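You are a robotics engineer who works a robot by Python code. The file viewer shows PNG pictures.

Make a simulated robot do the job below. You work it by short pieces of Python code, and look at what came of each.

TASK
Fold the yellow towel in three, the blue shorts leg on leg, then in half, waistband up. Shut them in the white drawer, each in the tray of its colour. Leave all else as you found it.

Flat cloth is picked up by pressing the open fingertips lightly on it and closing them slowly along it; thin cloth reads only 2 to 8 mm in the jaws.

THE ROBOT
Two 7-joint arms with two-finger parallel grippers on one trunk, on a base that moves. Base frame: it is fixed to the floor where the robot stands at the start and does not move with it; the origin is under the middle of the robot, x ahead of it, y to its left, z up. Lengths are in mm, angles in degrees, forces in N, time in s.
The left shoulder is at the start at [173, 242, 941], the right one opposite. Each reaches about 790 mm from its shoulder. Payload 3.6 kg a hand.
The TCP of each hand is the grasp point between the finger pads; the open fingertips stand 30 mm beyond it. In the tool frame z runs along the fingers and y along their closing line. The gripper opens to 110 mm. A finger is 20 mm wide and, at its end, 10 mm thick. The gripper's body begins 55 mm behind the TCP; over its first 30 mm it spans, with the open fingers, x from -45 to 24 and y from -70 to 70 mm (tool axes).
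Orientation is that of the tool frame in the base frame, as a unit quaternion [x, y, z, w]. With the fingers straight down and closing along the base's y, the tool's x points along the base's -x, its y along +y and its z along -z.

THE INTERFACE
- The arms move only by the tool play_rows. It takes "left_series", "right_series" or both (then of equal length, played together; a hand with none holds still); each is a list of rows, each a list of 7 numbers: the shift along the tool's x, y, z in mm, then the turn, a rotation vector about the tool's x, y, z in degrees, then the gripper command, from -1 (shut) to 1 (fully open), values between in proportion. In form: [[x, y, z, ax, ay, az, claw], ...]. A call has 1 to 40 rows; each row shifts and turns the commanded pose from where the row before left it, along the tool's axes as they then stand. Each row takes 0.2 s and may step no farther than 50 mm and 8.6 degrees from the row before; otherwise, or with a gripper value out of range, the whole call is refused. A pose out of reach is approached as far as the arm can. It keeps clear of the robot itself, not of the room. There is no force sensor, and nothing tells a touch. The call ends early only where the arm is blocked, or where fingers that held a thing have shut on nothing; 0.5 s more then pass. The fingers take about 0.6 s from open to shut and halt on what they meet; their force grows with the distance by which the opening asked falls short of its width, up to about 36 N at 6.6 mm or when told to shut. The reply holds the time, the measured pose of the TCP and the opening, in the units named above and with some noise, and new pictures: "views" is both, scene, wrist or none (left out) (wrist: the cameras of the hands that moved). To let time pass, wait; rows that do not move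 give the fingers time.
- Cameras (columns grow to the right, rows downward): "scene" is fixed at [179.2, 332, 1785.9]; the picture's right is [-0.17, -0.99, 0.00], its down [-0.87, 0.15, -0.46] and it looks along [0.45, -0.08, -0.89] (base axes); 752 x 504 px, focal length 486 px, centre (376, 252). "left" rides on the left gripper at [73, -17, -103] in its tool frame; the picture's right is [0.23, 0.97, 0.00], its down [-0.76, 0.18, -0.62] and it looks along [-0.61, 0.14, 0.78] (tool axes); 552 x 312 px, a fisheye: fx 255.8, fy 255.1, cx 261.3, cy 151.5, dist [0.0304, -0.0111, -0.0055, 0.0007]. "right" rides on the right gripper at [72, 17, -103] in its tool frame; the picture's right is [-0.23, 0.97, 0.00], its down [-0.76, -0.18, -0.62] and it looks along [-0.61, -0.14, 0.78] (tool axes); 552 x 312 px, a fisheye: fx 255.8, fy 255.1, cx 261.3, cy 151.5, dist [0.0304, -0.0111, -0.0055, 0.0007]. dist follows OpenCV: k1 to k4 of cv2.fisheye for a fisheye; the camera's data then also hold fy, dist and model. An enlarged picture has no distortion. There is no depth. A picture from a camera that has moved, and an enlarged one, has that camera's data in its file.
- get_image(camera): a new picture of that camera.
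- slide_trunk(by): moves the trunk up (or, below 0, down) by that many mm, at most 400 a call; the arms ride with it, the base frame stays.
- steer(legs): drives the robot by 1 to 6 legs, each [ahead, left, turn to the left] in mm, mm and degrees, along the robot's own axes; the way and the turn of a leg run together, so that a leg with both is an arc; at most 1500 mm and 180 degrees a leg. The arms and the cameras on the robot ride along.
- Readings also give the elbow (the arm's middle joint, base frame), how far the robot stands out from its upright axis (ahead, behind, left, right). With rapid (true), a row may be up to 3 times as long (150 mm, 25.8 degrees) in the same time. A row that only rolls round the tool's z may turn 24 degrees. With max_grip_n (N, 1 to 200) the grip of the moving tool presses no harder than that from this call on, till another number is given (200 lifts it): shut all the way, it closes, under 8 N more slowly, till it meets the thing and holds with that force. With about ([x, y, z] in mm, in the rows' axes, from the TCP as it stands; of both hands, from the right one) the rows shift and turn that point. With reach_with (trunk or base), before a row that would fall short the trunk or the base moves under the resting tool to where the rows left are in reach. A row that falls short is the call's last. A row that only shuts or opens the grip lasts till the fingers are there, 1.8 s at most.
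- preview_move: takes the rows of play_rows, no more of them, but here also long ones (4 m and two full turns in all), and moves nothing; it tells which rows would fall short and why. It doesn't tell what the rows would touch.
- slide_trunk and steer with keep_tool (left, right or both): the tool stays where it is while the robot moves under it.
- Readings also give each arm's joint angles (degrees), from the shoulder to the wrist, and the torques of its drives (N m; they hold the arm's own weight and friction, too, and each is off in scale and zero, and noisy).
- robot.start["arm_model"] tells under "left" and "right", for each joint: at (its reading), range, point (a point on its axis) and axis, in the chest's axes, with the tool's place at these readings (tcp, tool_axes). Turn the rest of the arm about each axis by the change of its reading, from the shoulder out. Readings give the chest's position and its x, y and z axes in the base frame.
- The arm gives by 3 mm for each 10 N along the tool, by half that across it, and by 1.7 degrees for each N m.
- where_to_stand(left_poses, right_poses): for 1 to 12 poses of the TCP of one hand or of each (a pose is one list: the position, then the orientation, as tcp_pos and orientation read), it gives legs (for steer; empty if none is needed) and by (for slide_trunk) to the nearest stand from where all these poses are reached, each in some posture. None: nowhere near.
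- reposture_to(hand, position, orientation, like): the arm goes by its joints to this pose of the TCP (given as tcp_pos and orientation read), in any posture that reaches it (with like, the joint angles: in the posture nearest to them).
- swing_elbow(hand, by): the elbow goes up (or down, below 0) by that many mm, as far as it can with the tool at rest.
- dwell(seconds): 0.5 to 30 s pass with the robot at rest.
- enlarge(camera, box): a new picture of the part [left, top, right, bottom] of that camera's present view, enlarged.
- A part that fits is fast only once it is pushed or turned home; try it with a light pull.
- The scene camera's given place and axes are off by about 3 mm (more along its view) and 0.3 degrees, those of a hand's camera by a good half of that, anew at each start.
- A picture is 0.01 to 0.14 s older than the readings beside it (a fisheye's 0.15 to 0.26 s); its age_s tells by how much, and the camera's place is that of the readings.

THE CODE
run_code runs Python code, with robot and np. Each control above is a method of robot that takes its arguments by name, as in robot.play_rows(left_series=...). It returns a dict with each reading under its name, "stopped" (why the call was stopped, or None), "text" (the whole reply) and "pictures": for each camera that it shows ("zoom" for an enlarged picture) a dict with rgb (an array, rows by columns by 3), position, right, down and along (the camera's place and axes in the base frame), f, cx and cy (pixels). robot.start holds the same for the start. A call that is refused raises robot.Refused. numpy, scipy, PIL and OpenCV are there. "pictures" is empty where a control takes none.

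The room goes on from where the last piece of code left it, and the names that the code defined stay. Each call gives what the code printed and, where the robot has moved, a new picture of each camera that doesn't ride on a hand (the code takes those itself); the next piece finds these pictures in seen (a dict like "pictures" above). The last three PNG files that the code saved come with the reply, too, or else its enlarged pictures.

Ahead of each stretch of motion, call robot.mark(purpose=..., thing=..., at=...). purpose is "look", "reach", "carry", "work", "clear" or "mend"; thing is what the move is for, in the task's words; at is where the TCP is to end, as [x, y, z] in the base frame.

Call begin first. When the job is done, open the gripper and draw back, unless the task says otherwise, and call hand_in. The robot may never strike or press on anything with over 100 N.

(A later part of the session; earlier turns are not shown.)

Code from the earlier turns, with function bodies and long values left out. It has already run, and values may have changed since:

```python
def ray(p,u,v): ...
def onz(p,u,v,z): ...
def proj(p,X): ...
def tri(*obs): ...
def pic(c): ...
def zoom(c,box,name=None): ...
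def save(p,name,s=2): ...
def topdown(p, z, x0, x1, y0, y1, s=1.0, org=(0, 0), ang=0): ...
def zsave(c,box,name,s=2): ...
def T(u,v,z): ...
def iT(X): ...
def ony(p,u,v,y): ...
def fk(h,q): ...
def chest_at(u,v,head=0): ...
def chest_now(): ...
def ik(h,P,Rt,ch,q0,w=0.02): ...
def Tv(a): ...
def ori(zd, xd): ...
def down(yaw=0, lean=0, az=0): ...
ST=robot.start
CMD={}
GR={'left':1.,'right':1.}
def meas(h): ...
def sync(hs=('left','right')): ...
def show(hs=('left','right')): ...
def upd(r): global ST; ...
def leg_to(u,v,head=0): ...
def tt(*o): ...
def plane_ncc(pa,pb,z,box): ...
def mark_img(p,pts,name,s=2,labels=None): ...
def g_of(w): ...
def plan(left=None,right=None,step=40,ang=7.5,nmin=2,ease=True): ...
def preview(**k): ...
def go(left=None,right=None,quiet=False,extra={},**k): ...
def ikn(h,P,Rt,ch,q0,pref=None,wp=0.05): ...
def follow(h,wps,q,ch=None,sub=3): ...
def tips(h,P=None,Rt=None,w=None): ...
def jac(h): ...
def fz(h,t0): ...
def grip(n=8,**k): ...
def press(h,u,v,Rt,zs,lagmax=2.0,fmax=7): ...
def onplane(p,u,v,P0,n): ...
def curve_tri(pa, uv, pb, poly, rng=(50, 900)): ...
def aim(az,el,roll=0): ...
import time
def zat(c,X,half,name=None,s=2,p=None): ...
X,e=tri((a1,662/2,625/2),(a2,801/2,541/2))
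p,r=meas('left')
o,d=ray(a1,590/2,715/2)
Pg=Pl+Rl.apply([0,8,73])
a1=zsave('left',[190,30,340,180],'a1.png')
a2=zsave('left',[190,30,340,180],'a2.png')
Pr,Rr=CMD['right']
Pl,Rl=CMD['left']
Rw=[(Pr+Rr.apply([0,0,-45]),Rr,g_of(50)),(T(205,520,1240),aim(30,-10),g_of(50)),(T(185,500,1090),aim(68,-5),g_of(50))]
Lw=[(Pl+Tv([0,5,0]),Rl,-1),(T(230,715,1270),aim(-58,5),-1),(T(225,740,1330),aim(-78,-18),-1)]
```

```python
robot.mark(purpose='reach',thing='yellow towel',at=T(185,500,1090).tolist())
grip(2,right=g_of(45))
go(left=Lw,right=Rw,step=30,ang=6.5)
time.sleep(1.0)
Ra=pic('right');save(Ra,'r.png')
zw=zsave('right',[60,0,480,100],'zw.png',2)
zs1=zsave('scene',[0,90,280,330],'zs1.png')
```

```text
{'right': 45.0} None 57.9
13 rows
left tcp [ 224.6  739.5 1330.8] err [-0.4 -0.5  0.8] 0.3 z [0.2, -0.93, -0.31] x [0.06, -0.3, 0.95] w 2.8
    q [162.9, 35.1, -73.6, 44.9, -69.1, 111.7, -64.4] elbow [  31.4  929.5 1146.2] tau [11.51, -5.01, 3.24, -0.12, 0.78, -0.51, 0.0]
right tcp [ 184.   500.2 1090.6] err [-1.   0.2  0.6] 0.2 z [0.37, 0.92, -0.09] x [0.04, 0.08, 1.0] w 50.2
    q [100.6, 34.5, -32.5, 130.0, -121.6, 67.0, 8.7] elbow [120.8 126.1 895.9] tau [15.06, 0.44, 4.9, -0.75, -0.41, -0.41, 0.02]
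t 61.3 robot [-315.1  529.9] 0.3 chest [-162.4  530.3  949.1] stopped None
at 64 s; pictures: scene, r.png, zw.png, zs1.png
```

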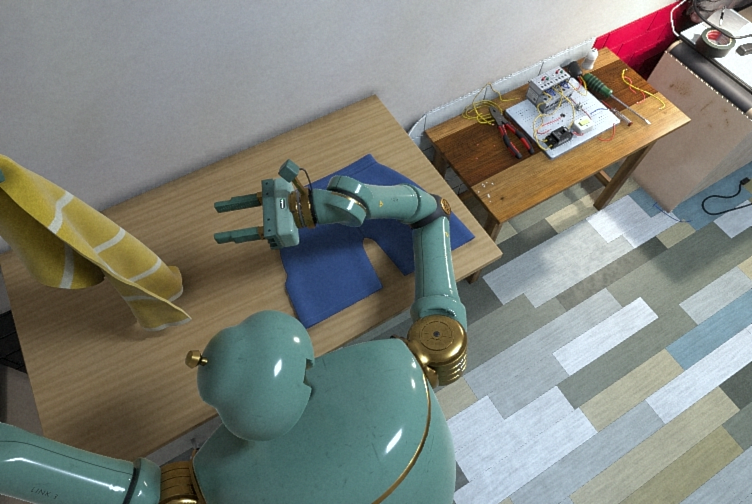

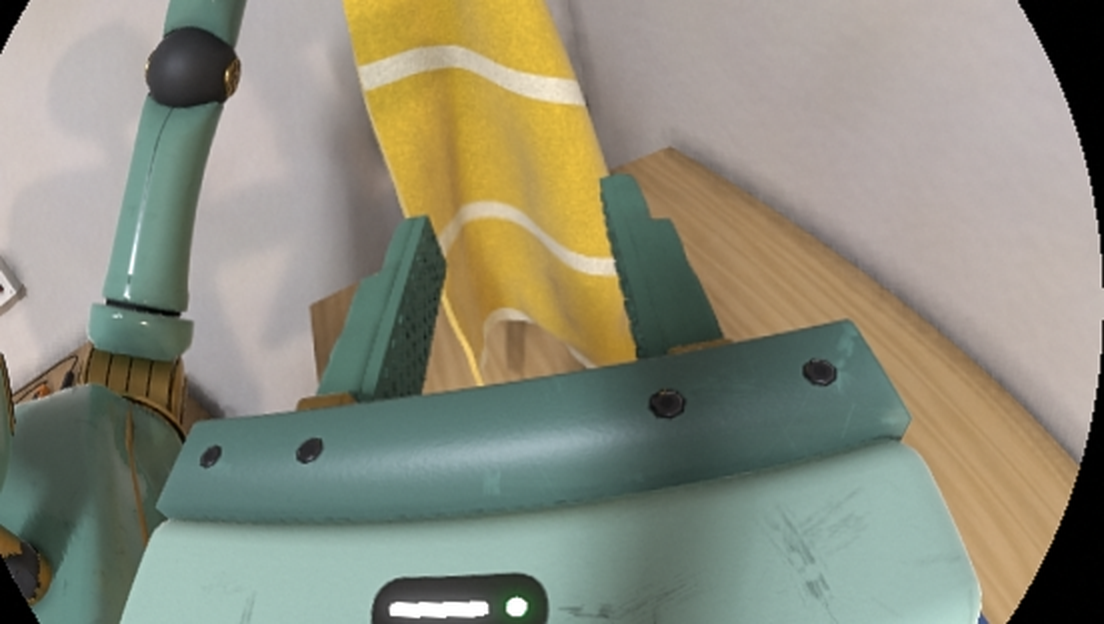

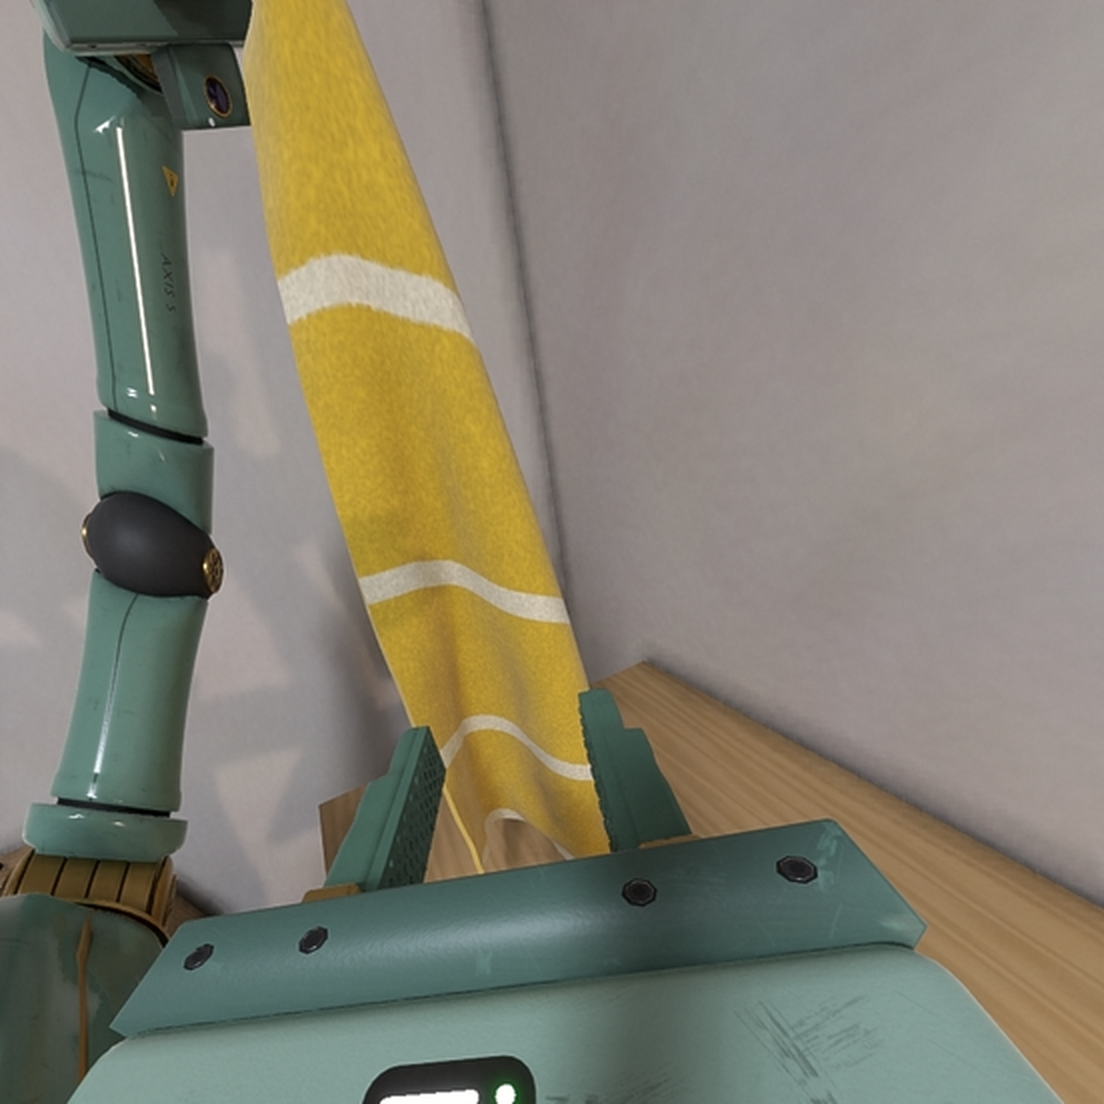

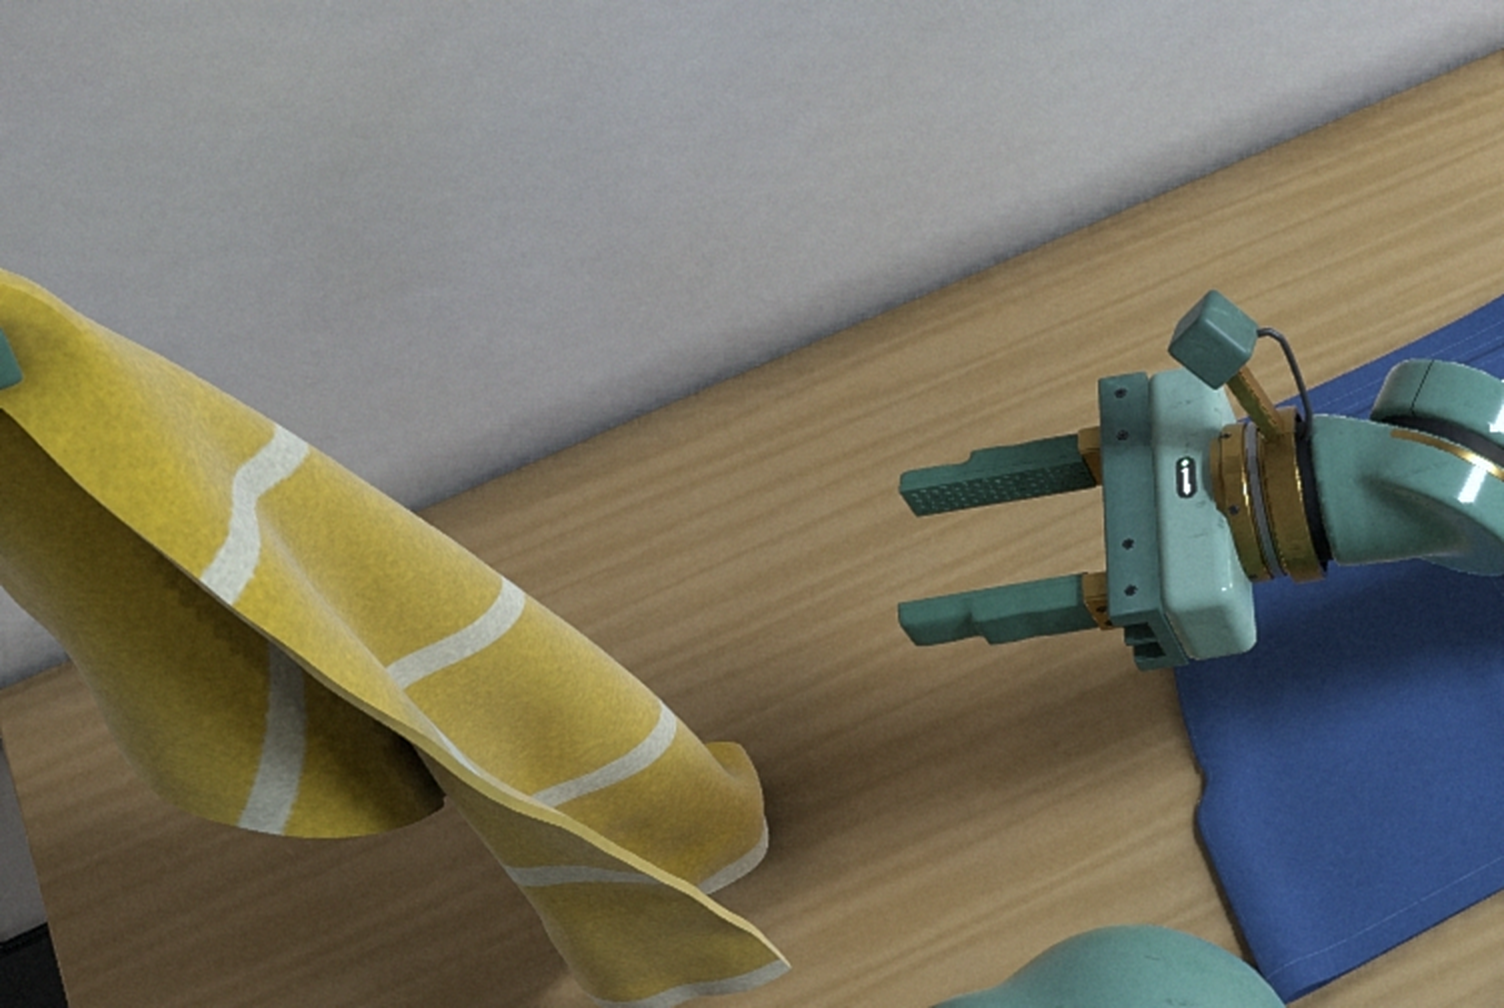

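```python
La=pic('left');save(La,'l.png')
zs2=zsave('scene',[0,200,130,310],'zs2.png')
zwl=zsave('left',[60,0,480,100],'zwl.png',2)
print('C4',tt((zs1,790/2,965/2),(zw,483/2,875/2)))
```

```text
C4 (array([170.4, 667.7, 864.5]), [2.1, 2.1])
at 67 s; pictures: l.png, zs2.png, zwl.png
```

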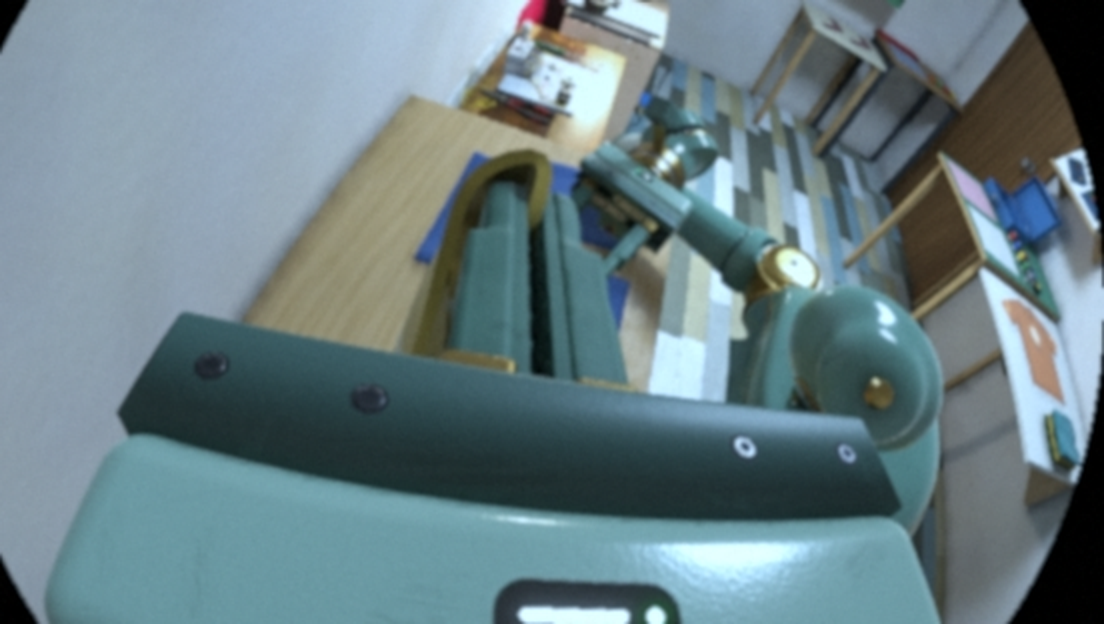

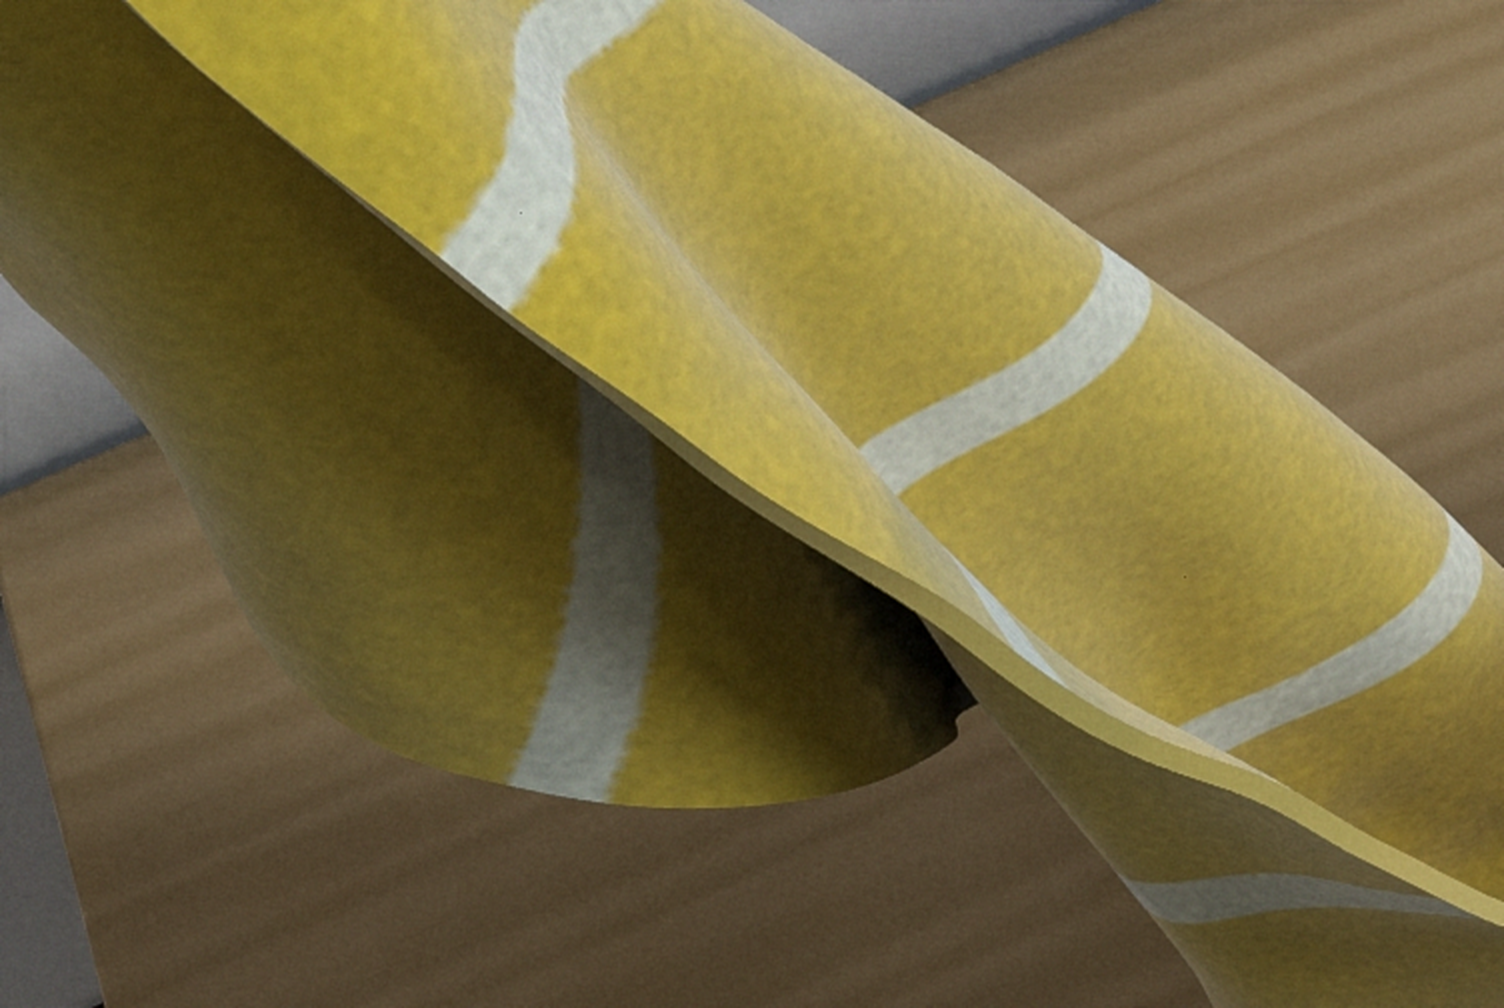

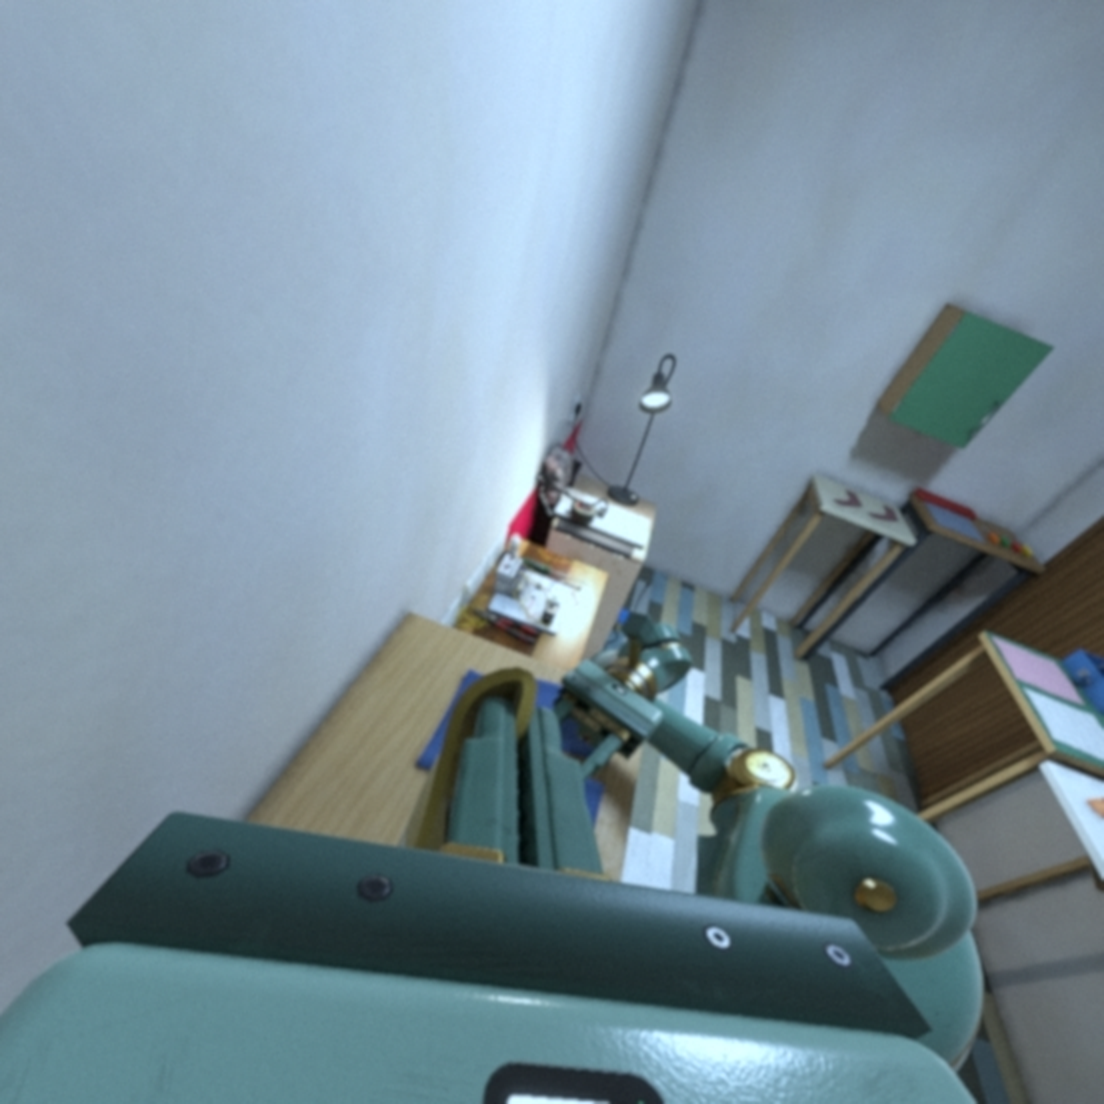

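```python
Lw=[(T(205,735,1325),down(95,50,-50),-1),(T(195,725,1335),down(65,42,-15),-1)]
follow('left',[w[:2] for w in Lw],np.array(ST['left_joint angles']))
preview(left=Lw,step=30,ang=6.5)
```

```text
left [ 205.  735. 1325.] [ 169.   28.  -65.   47. -117.  136.  -89.] 0.0 elbow [  14.  897. 1179.]
left [ 195.  725. 1335.] [ 169.   22.  -59.   55. -163.  161. -145.] 22.1 elbow [  19.  866. 1190.]
15 rows
left hand would fall short: row 12, 13, 14 (row 12: joint 1, 6 at its end (1 is at the shoulder); short by 4.0 mm and 6.0 degrees; the last pose is in reach with the trunk moved by 50.0 mm; with reach_with the robot looks for a place from which the rows are in reach)
at 67 s; pictures: scene
```

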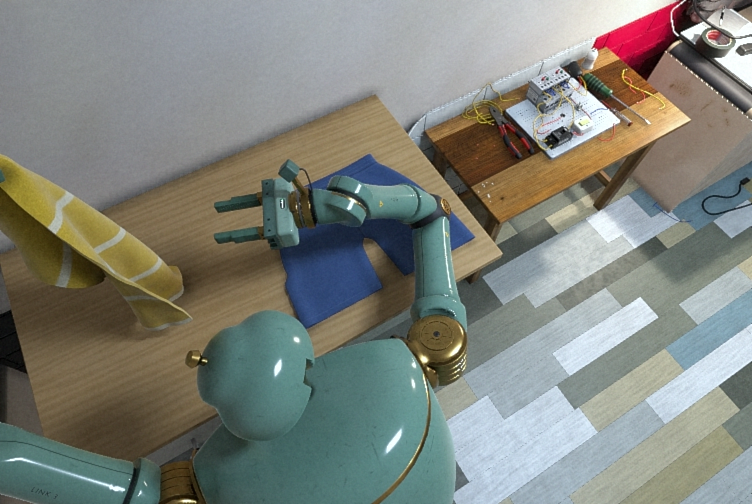

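```python
robot.mark(purpose='work',thing='yellow towel',at=T(200,725,1375).tolist())
r=upd(robot.slide_trunk(by=180,keep_tool='both'));show();print(ST['chest axes'],ST['stands out'])
Lw=[(T(205,735,1360),down(95,45,-50),-1),(T(195,725,1380),down(65,35,-15),-1)]
follow('left',[w[:2] for w in Lw],np.array(ST['left_joint angles']))
preview(left=Lw,step=30,ang=6.5)
```

```text
left tcp [ 226.1  740.2 1329.5] err [ 1.1  0.2 -0.5] 0.0 z [0.2, -0.93, -0.31] x [0.06, -0.3, 0.95] w 2.8
    q [124.3, 51.4, -73.7, 75.4, -58.0, 85.3, -65.4] elbow [ -30.7  998.7 1216. ] tau [15.19, -4.17, 6.53, -0.62, 0.84, -0.32, -0.03]
right tcp [ 185.1  499.5 1089.8] err [ 0.1 -0.5 -0.2] 0.4 z [0.37, 0.92, -0.09] x [0.04, 0.08, 1.0] w 50.2
    q [58.7, 38.8, -41.2, 122.8, -114.9, 41.7, -16.1] elbow [-21.2 109.  968. ] tau [15.26, 1.62, 6.3, 4.16, 0.12, -0.4, 0.05]
t 70.0 robot [-315.   529.9] 0.3 chest [-243.1  529.9 1129.5] stopped None
[[0.9139, 0.3505, -0.2047], [-0.3581, 0.9337, -0.0001], [0.1911, 0.0734, 0.9788]] [590.0, 310.0, 540.0, 500.0]
left [ 205.  735. 1360.] [143.  43. -80.  76. -94. 106. -72.] 0.0 elbow [ -44.  966. 1291.]
left [ 195.  725. 1380.] [ 152.   33.  -86.   73. -117.  125. -113.] 0.0 elbow [ -49.  916. 1341.]
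15 rows
every row is in reach
at 71 s; pictures: scene
```

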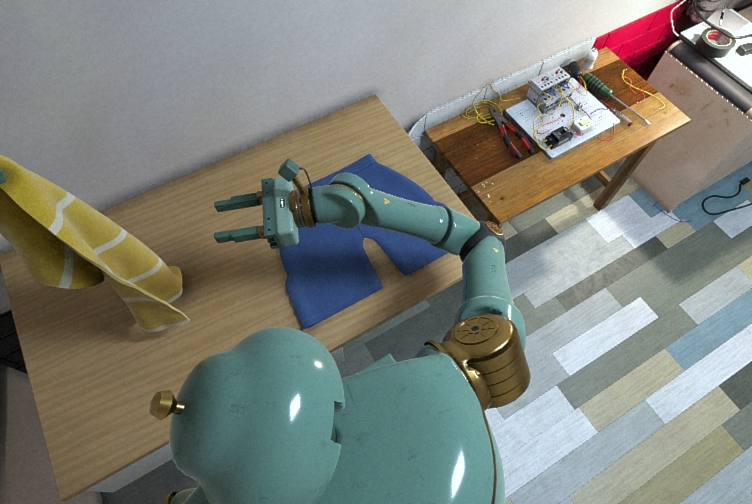

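```python
go(left=Lw,step=30,ang=6.5)
time.sleep(1.5)
zw=zsave('right',[60,0,480,100],'zw.png',2)
zs1=zsave('scene',[0,90,280,330],'zs1.png')
```

```text
15 rows
left tcp [ 195.1  724.7 1380.5] err [ 0.1 -0.3  0.5] 0.2 z [0.56, -0.15, -0.82] x [-0.39, -0.92, -0.1] w 2.8
    q [159.3, 32.3, -98.4, 72.8, -104.3, 115.4, -109.6] elbow [ -72.9  914.5 1358. ] tau [12.27, -3.94, 4.36, -2.74, -0.34, -0.7, -0.02]
t 74.6 robot [-315.   529.9] 0.3 chest [-243.1  529.7 1129. ] stopped None
at 78 s; pictures: scene, zw.png, zs1.png
```

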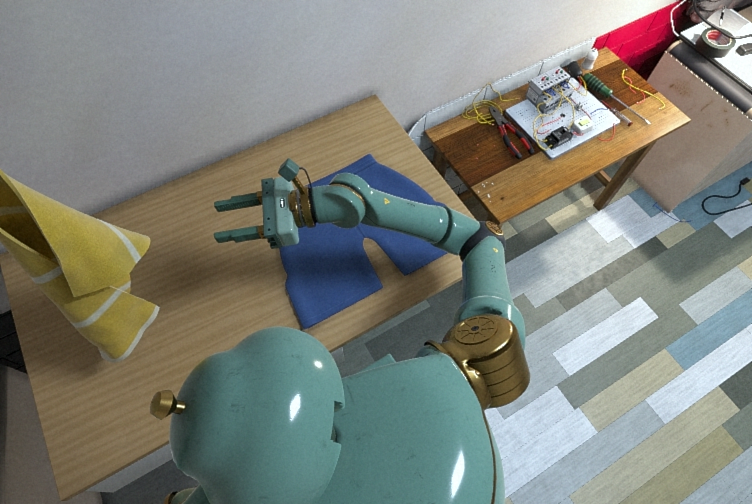

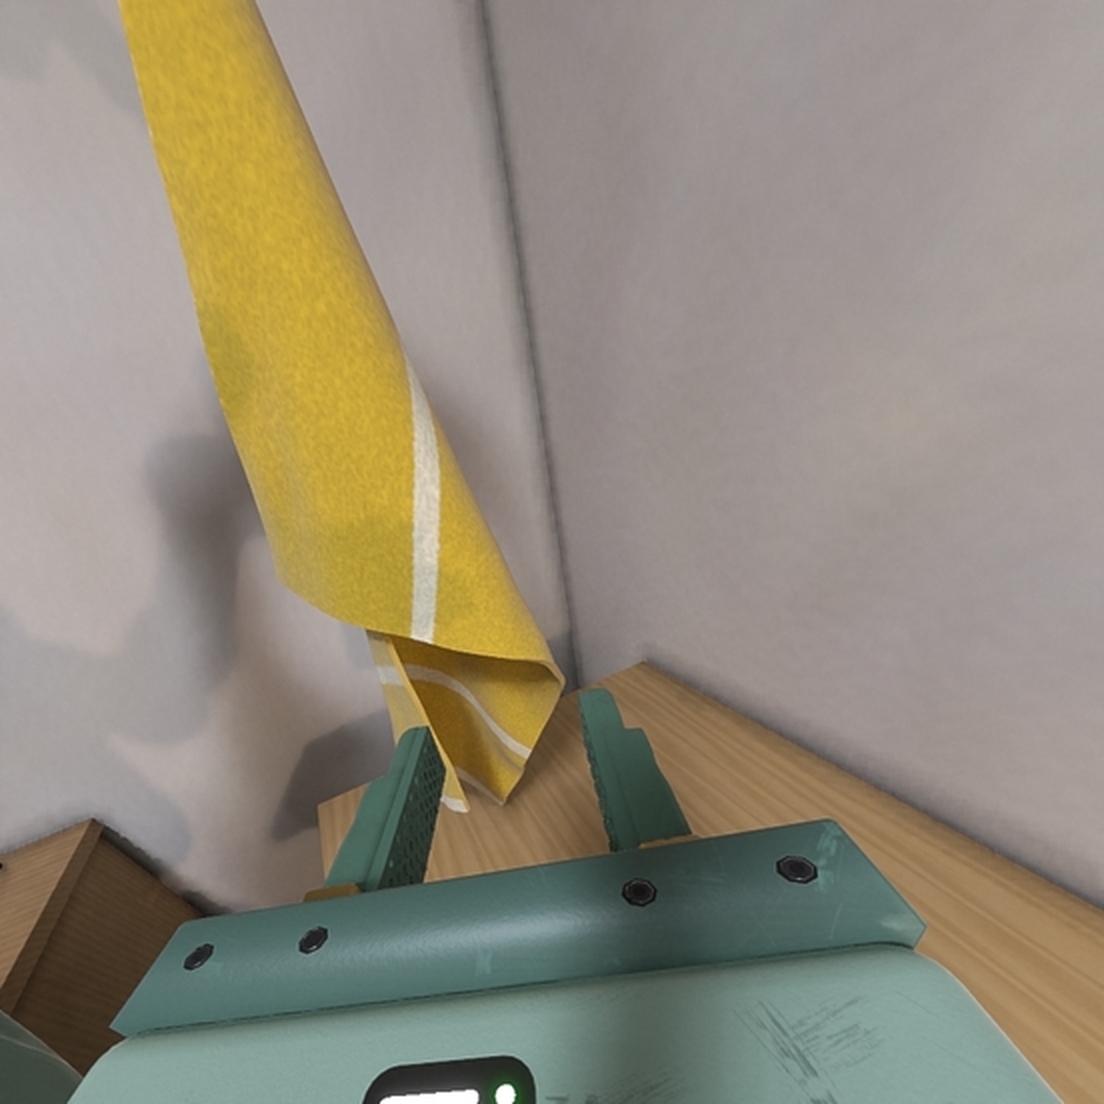

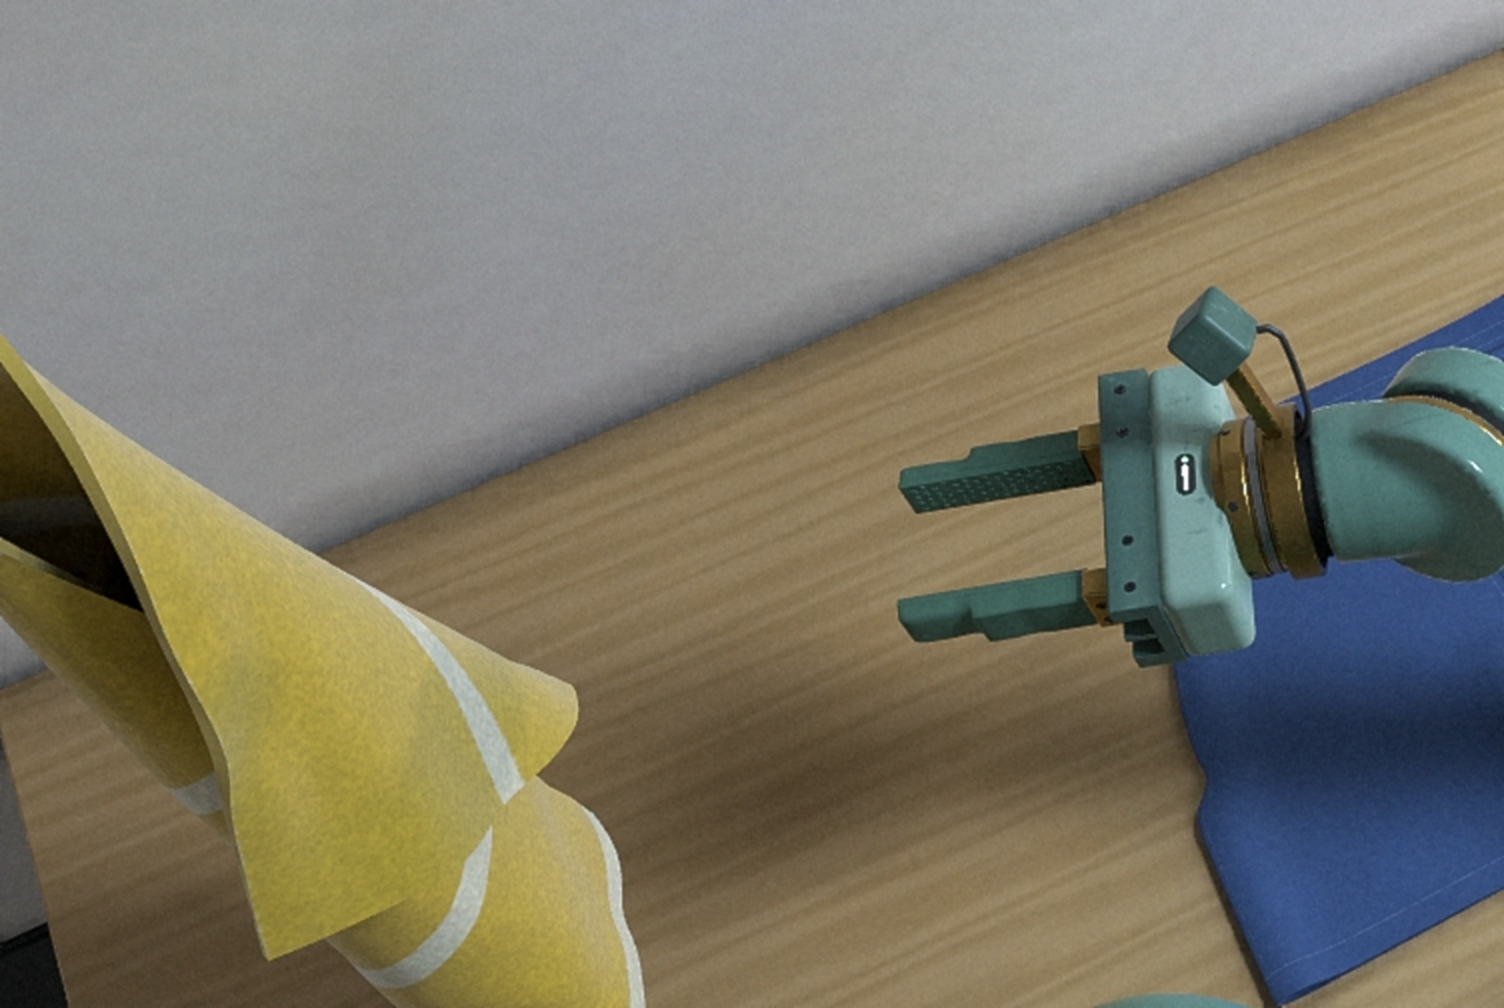

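```python
zw=zsave('right',[60,0,480,100],'zw.png',2)
zs1=zsave('scene',[0,90,280,330],'zs1.png')
zs2=zsave('scene',[20,220,160,330],'zs2.png')
print('C2',tt((zs1,268/2,960/2),(zw,279/2,582/2)))
print('S1',tt((zs1,505/2,803/2),(zw,411/2,638/2)))
hem=np.array([(268,960),(240,870),(222,770),(160,630),(100,500),(0,340)])/2
for uv in [(265,530),(240,470),(212,380),(180,250)]: print('hem',curve_tri(zw,np.array(uv)/2,zs1,hem))
lon=np.array([(268,960),(410,897),(470,855),(505,803)])/2
for uv in [(300,598),(330,615),(370,629)]: print('long',curve_tri(zw,np.array(uv)/2,zs1,lon))
```

```text
C2 (array([ 130.7,  778.7, 1116.5]), [4.9, 4.9])
S1 (array([ 189.9,  706.6, 1067.3]), [2.6, 2.6])
hem (array([ 136. ,  769.6, 1144.2]), np.float64(0.2))
hem (array([ 140.8,  756.5, 1175. ]), np.float64(0.4))
hem (array([ 150.5,  740.4, 1209.8]), np.float64(0.6))
hem (array([ 163.8,  729.3, 1247.1]), np.float64(0.6))
long (array([ 137.8,  734.1, 1108.4]), np.float64(2.8))
long (array([ 149.5,  739.4, 1091.7]), np.float64(1.7))
long (array([ 170.9,  779.5, 1062.3]), np.float64(0.1))
at 84 s; pictures: zw.png, zs1.png, zs2.png
```

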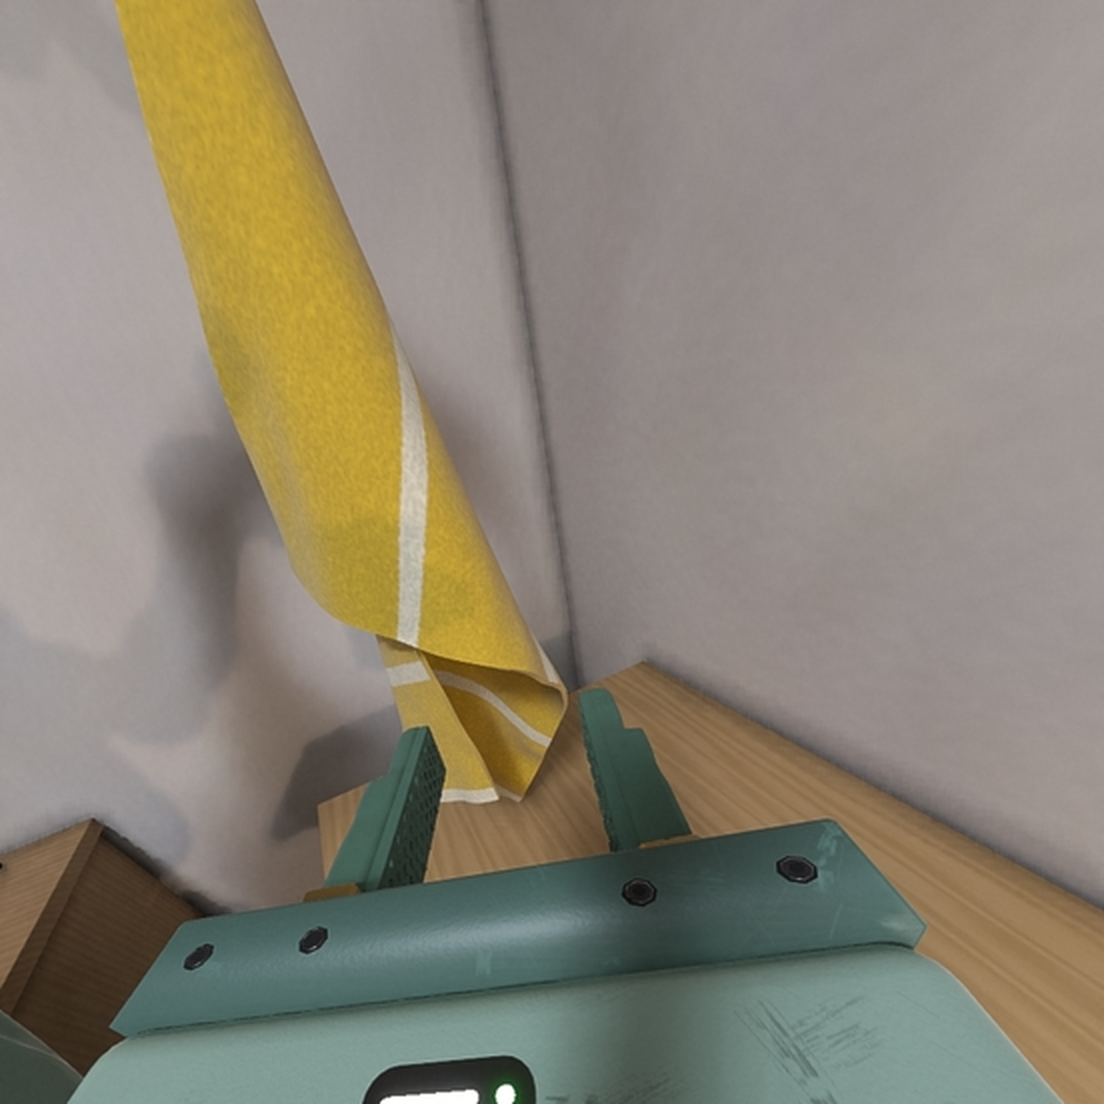

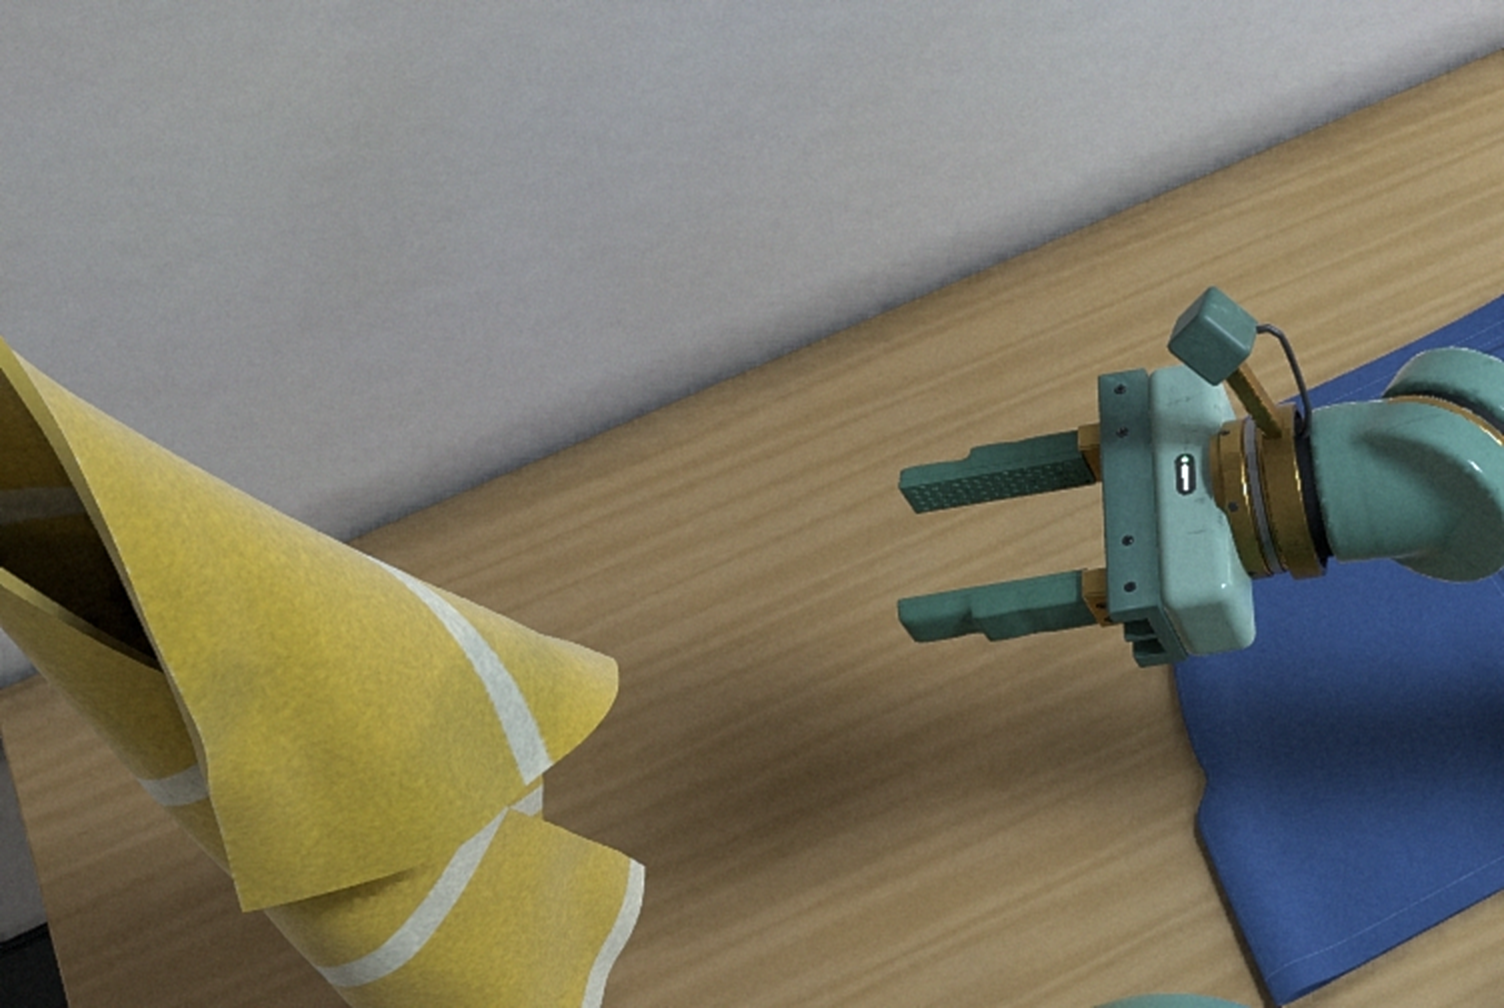

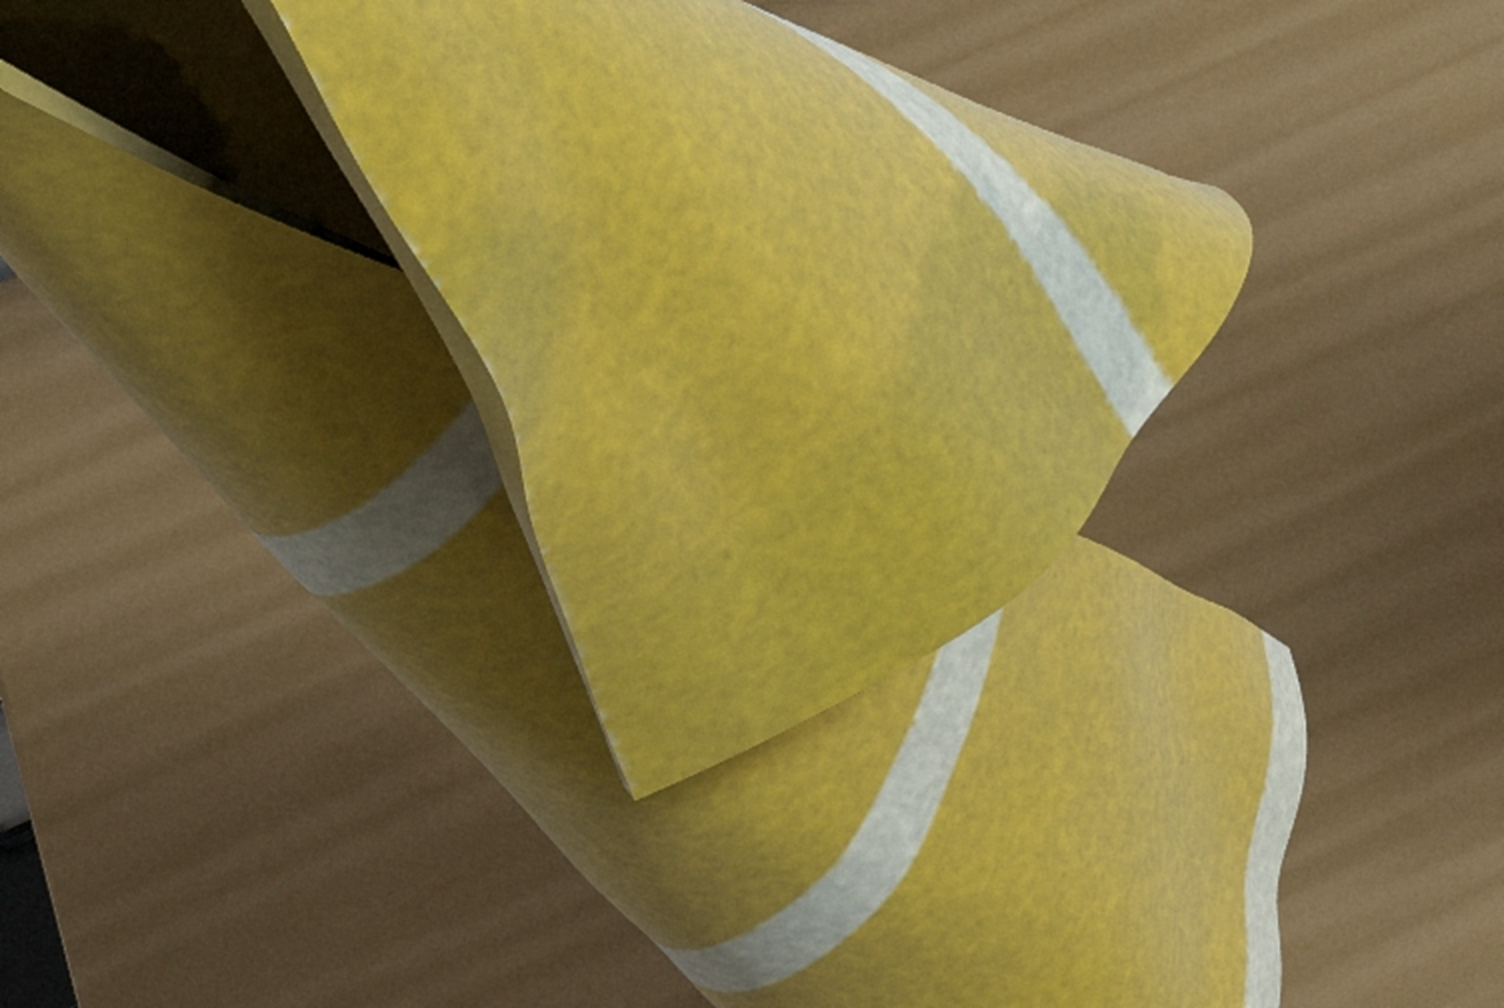

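```python
Lw=[(T(185,735,1375),down(122,31,42),-1),(T(180,770,1368),down(180,28,100),-1)]
follow('left',[w[:2] for w in Lw],np.array(ST['left_joint angles']))
preview(left=Lw,step=30,ang=6)
```

```text
left [ 185.  735. 1375.] [ 165.   16. -115.   63. -124.  142.  -82.] 0.0 elbow [ -76.  835. 1393.]
left [ 180.  770. 1368.] [ 167.    5. -146.   51. -120.  163.  -62.] 30.8 elbow [ -71.  782. 1398.]
21 rows
left hand would fall short: row 19, 20 (row 19: joint 3, 6 at its end (1 is at the shoulder); short by 3.0 mm and 5.0 degrees; the last pose is in reach with the trunk moved by 100.0 mm; with reach_with the robot looks for a place from which the rows are in reach)
at 88 s; pictures: scene
```

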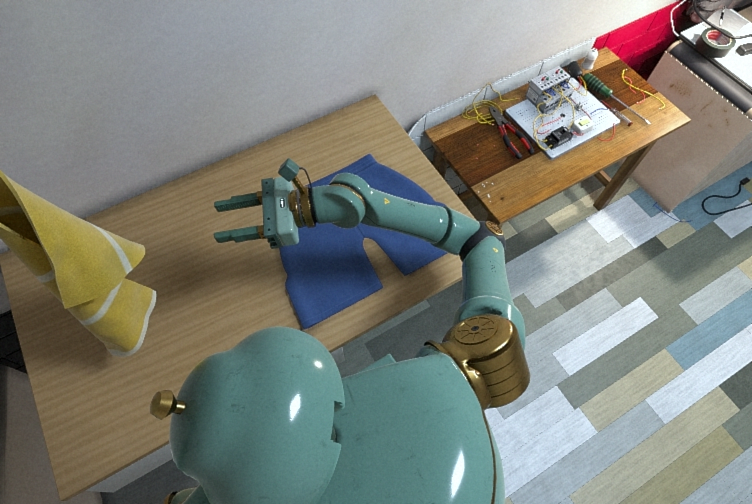

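```python
for tgt in [(T(200,760,1365),down(175,28,70),-1),(T(205,760,1360),down(172,30,72),-1)]:
    Lw=[(T(195,740,1372),down(120,31,28),-1),tgt]
    follow('left',[w[:2] for w in Lw],np.array(ST['left_joint angles']))
    preview(left=Lw,step=30,ang=6)
```

```text
left [ 195.  740. 1372.] [ 162.   22. -107.   66. -124.  137.  -76.] 0.0 elbow [ -68.  863. 1380.]
left [ 200.  760. 1365.] [ 163.    6. -134.   46. -124.  155.  -56.] 0.0 elbow [ -58.  784. 1389.]
19 rows
every row is in reach
left [ 195.  740. 1372.] [ 162.   22. -107.   66. -124.  137.  -76.] 0.0 elbow [ -68.  863. 1380.]
left [ 205.  760. 1360.] [ 162.    5. -135.   46. -125.  154.  -59.] 0.0 elbow [ -54.  780. 1387.]
19 rows
every row is in reach
at 91 s; pictures: scene
```

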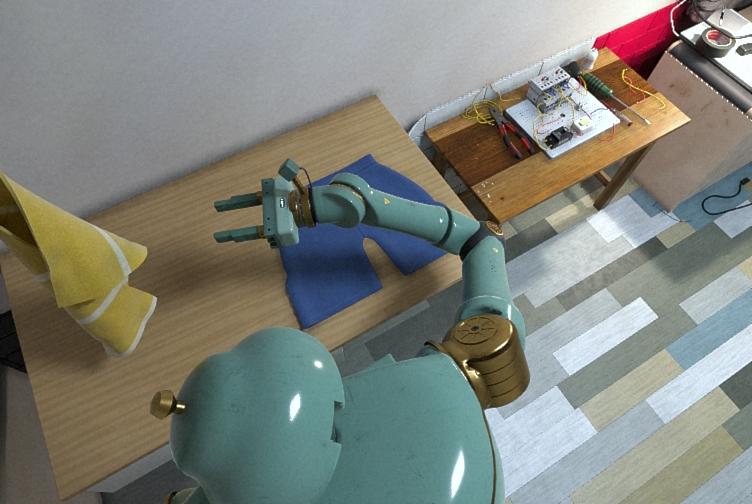

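```python
Lw=[(T(195,740,1374),down(120,31,28),-1),(T(200,760,1365),down(175,28,70),-1)]
go(left=Lw,step=30,ang=6)
time.sleep(3)
zw=zsave('right',[60,0,480,100],'zw.png',2)
zs1=zsave('scene',[0,140,240,370],'zs1.png')
```

```text
19 rows
left tcp [ 200.2  758.7 1365.1] err [ 0.2 -1.3  0.1] 0.4 z [0.17, 0.45, -0.88] x [0.98, -0.12, 0.13] w 2.8
    q [162.9, 6.4, -133.0, 46.4, -125.0, 155.2, -55.6] elbow [ -58.5  785.8 1389.9] tau [13.23, 0.84, 1.76, -3.24, -0.74, -0.59, 0.05]
t 95.1 robot [-315.1  529.9] 0.3 chest [-243.6  529.7 1130.2] stopped None
at 97 s; pictures: scene, zw.png, zs1.png
```

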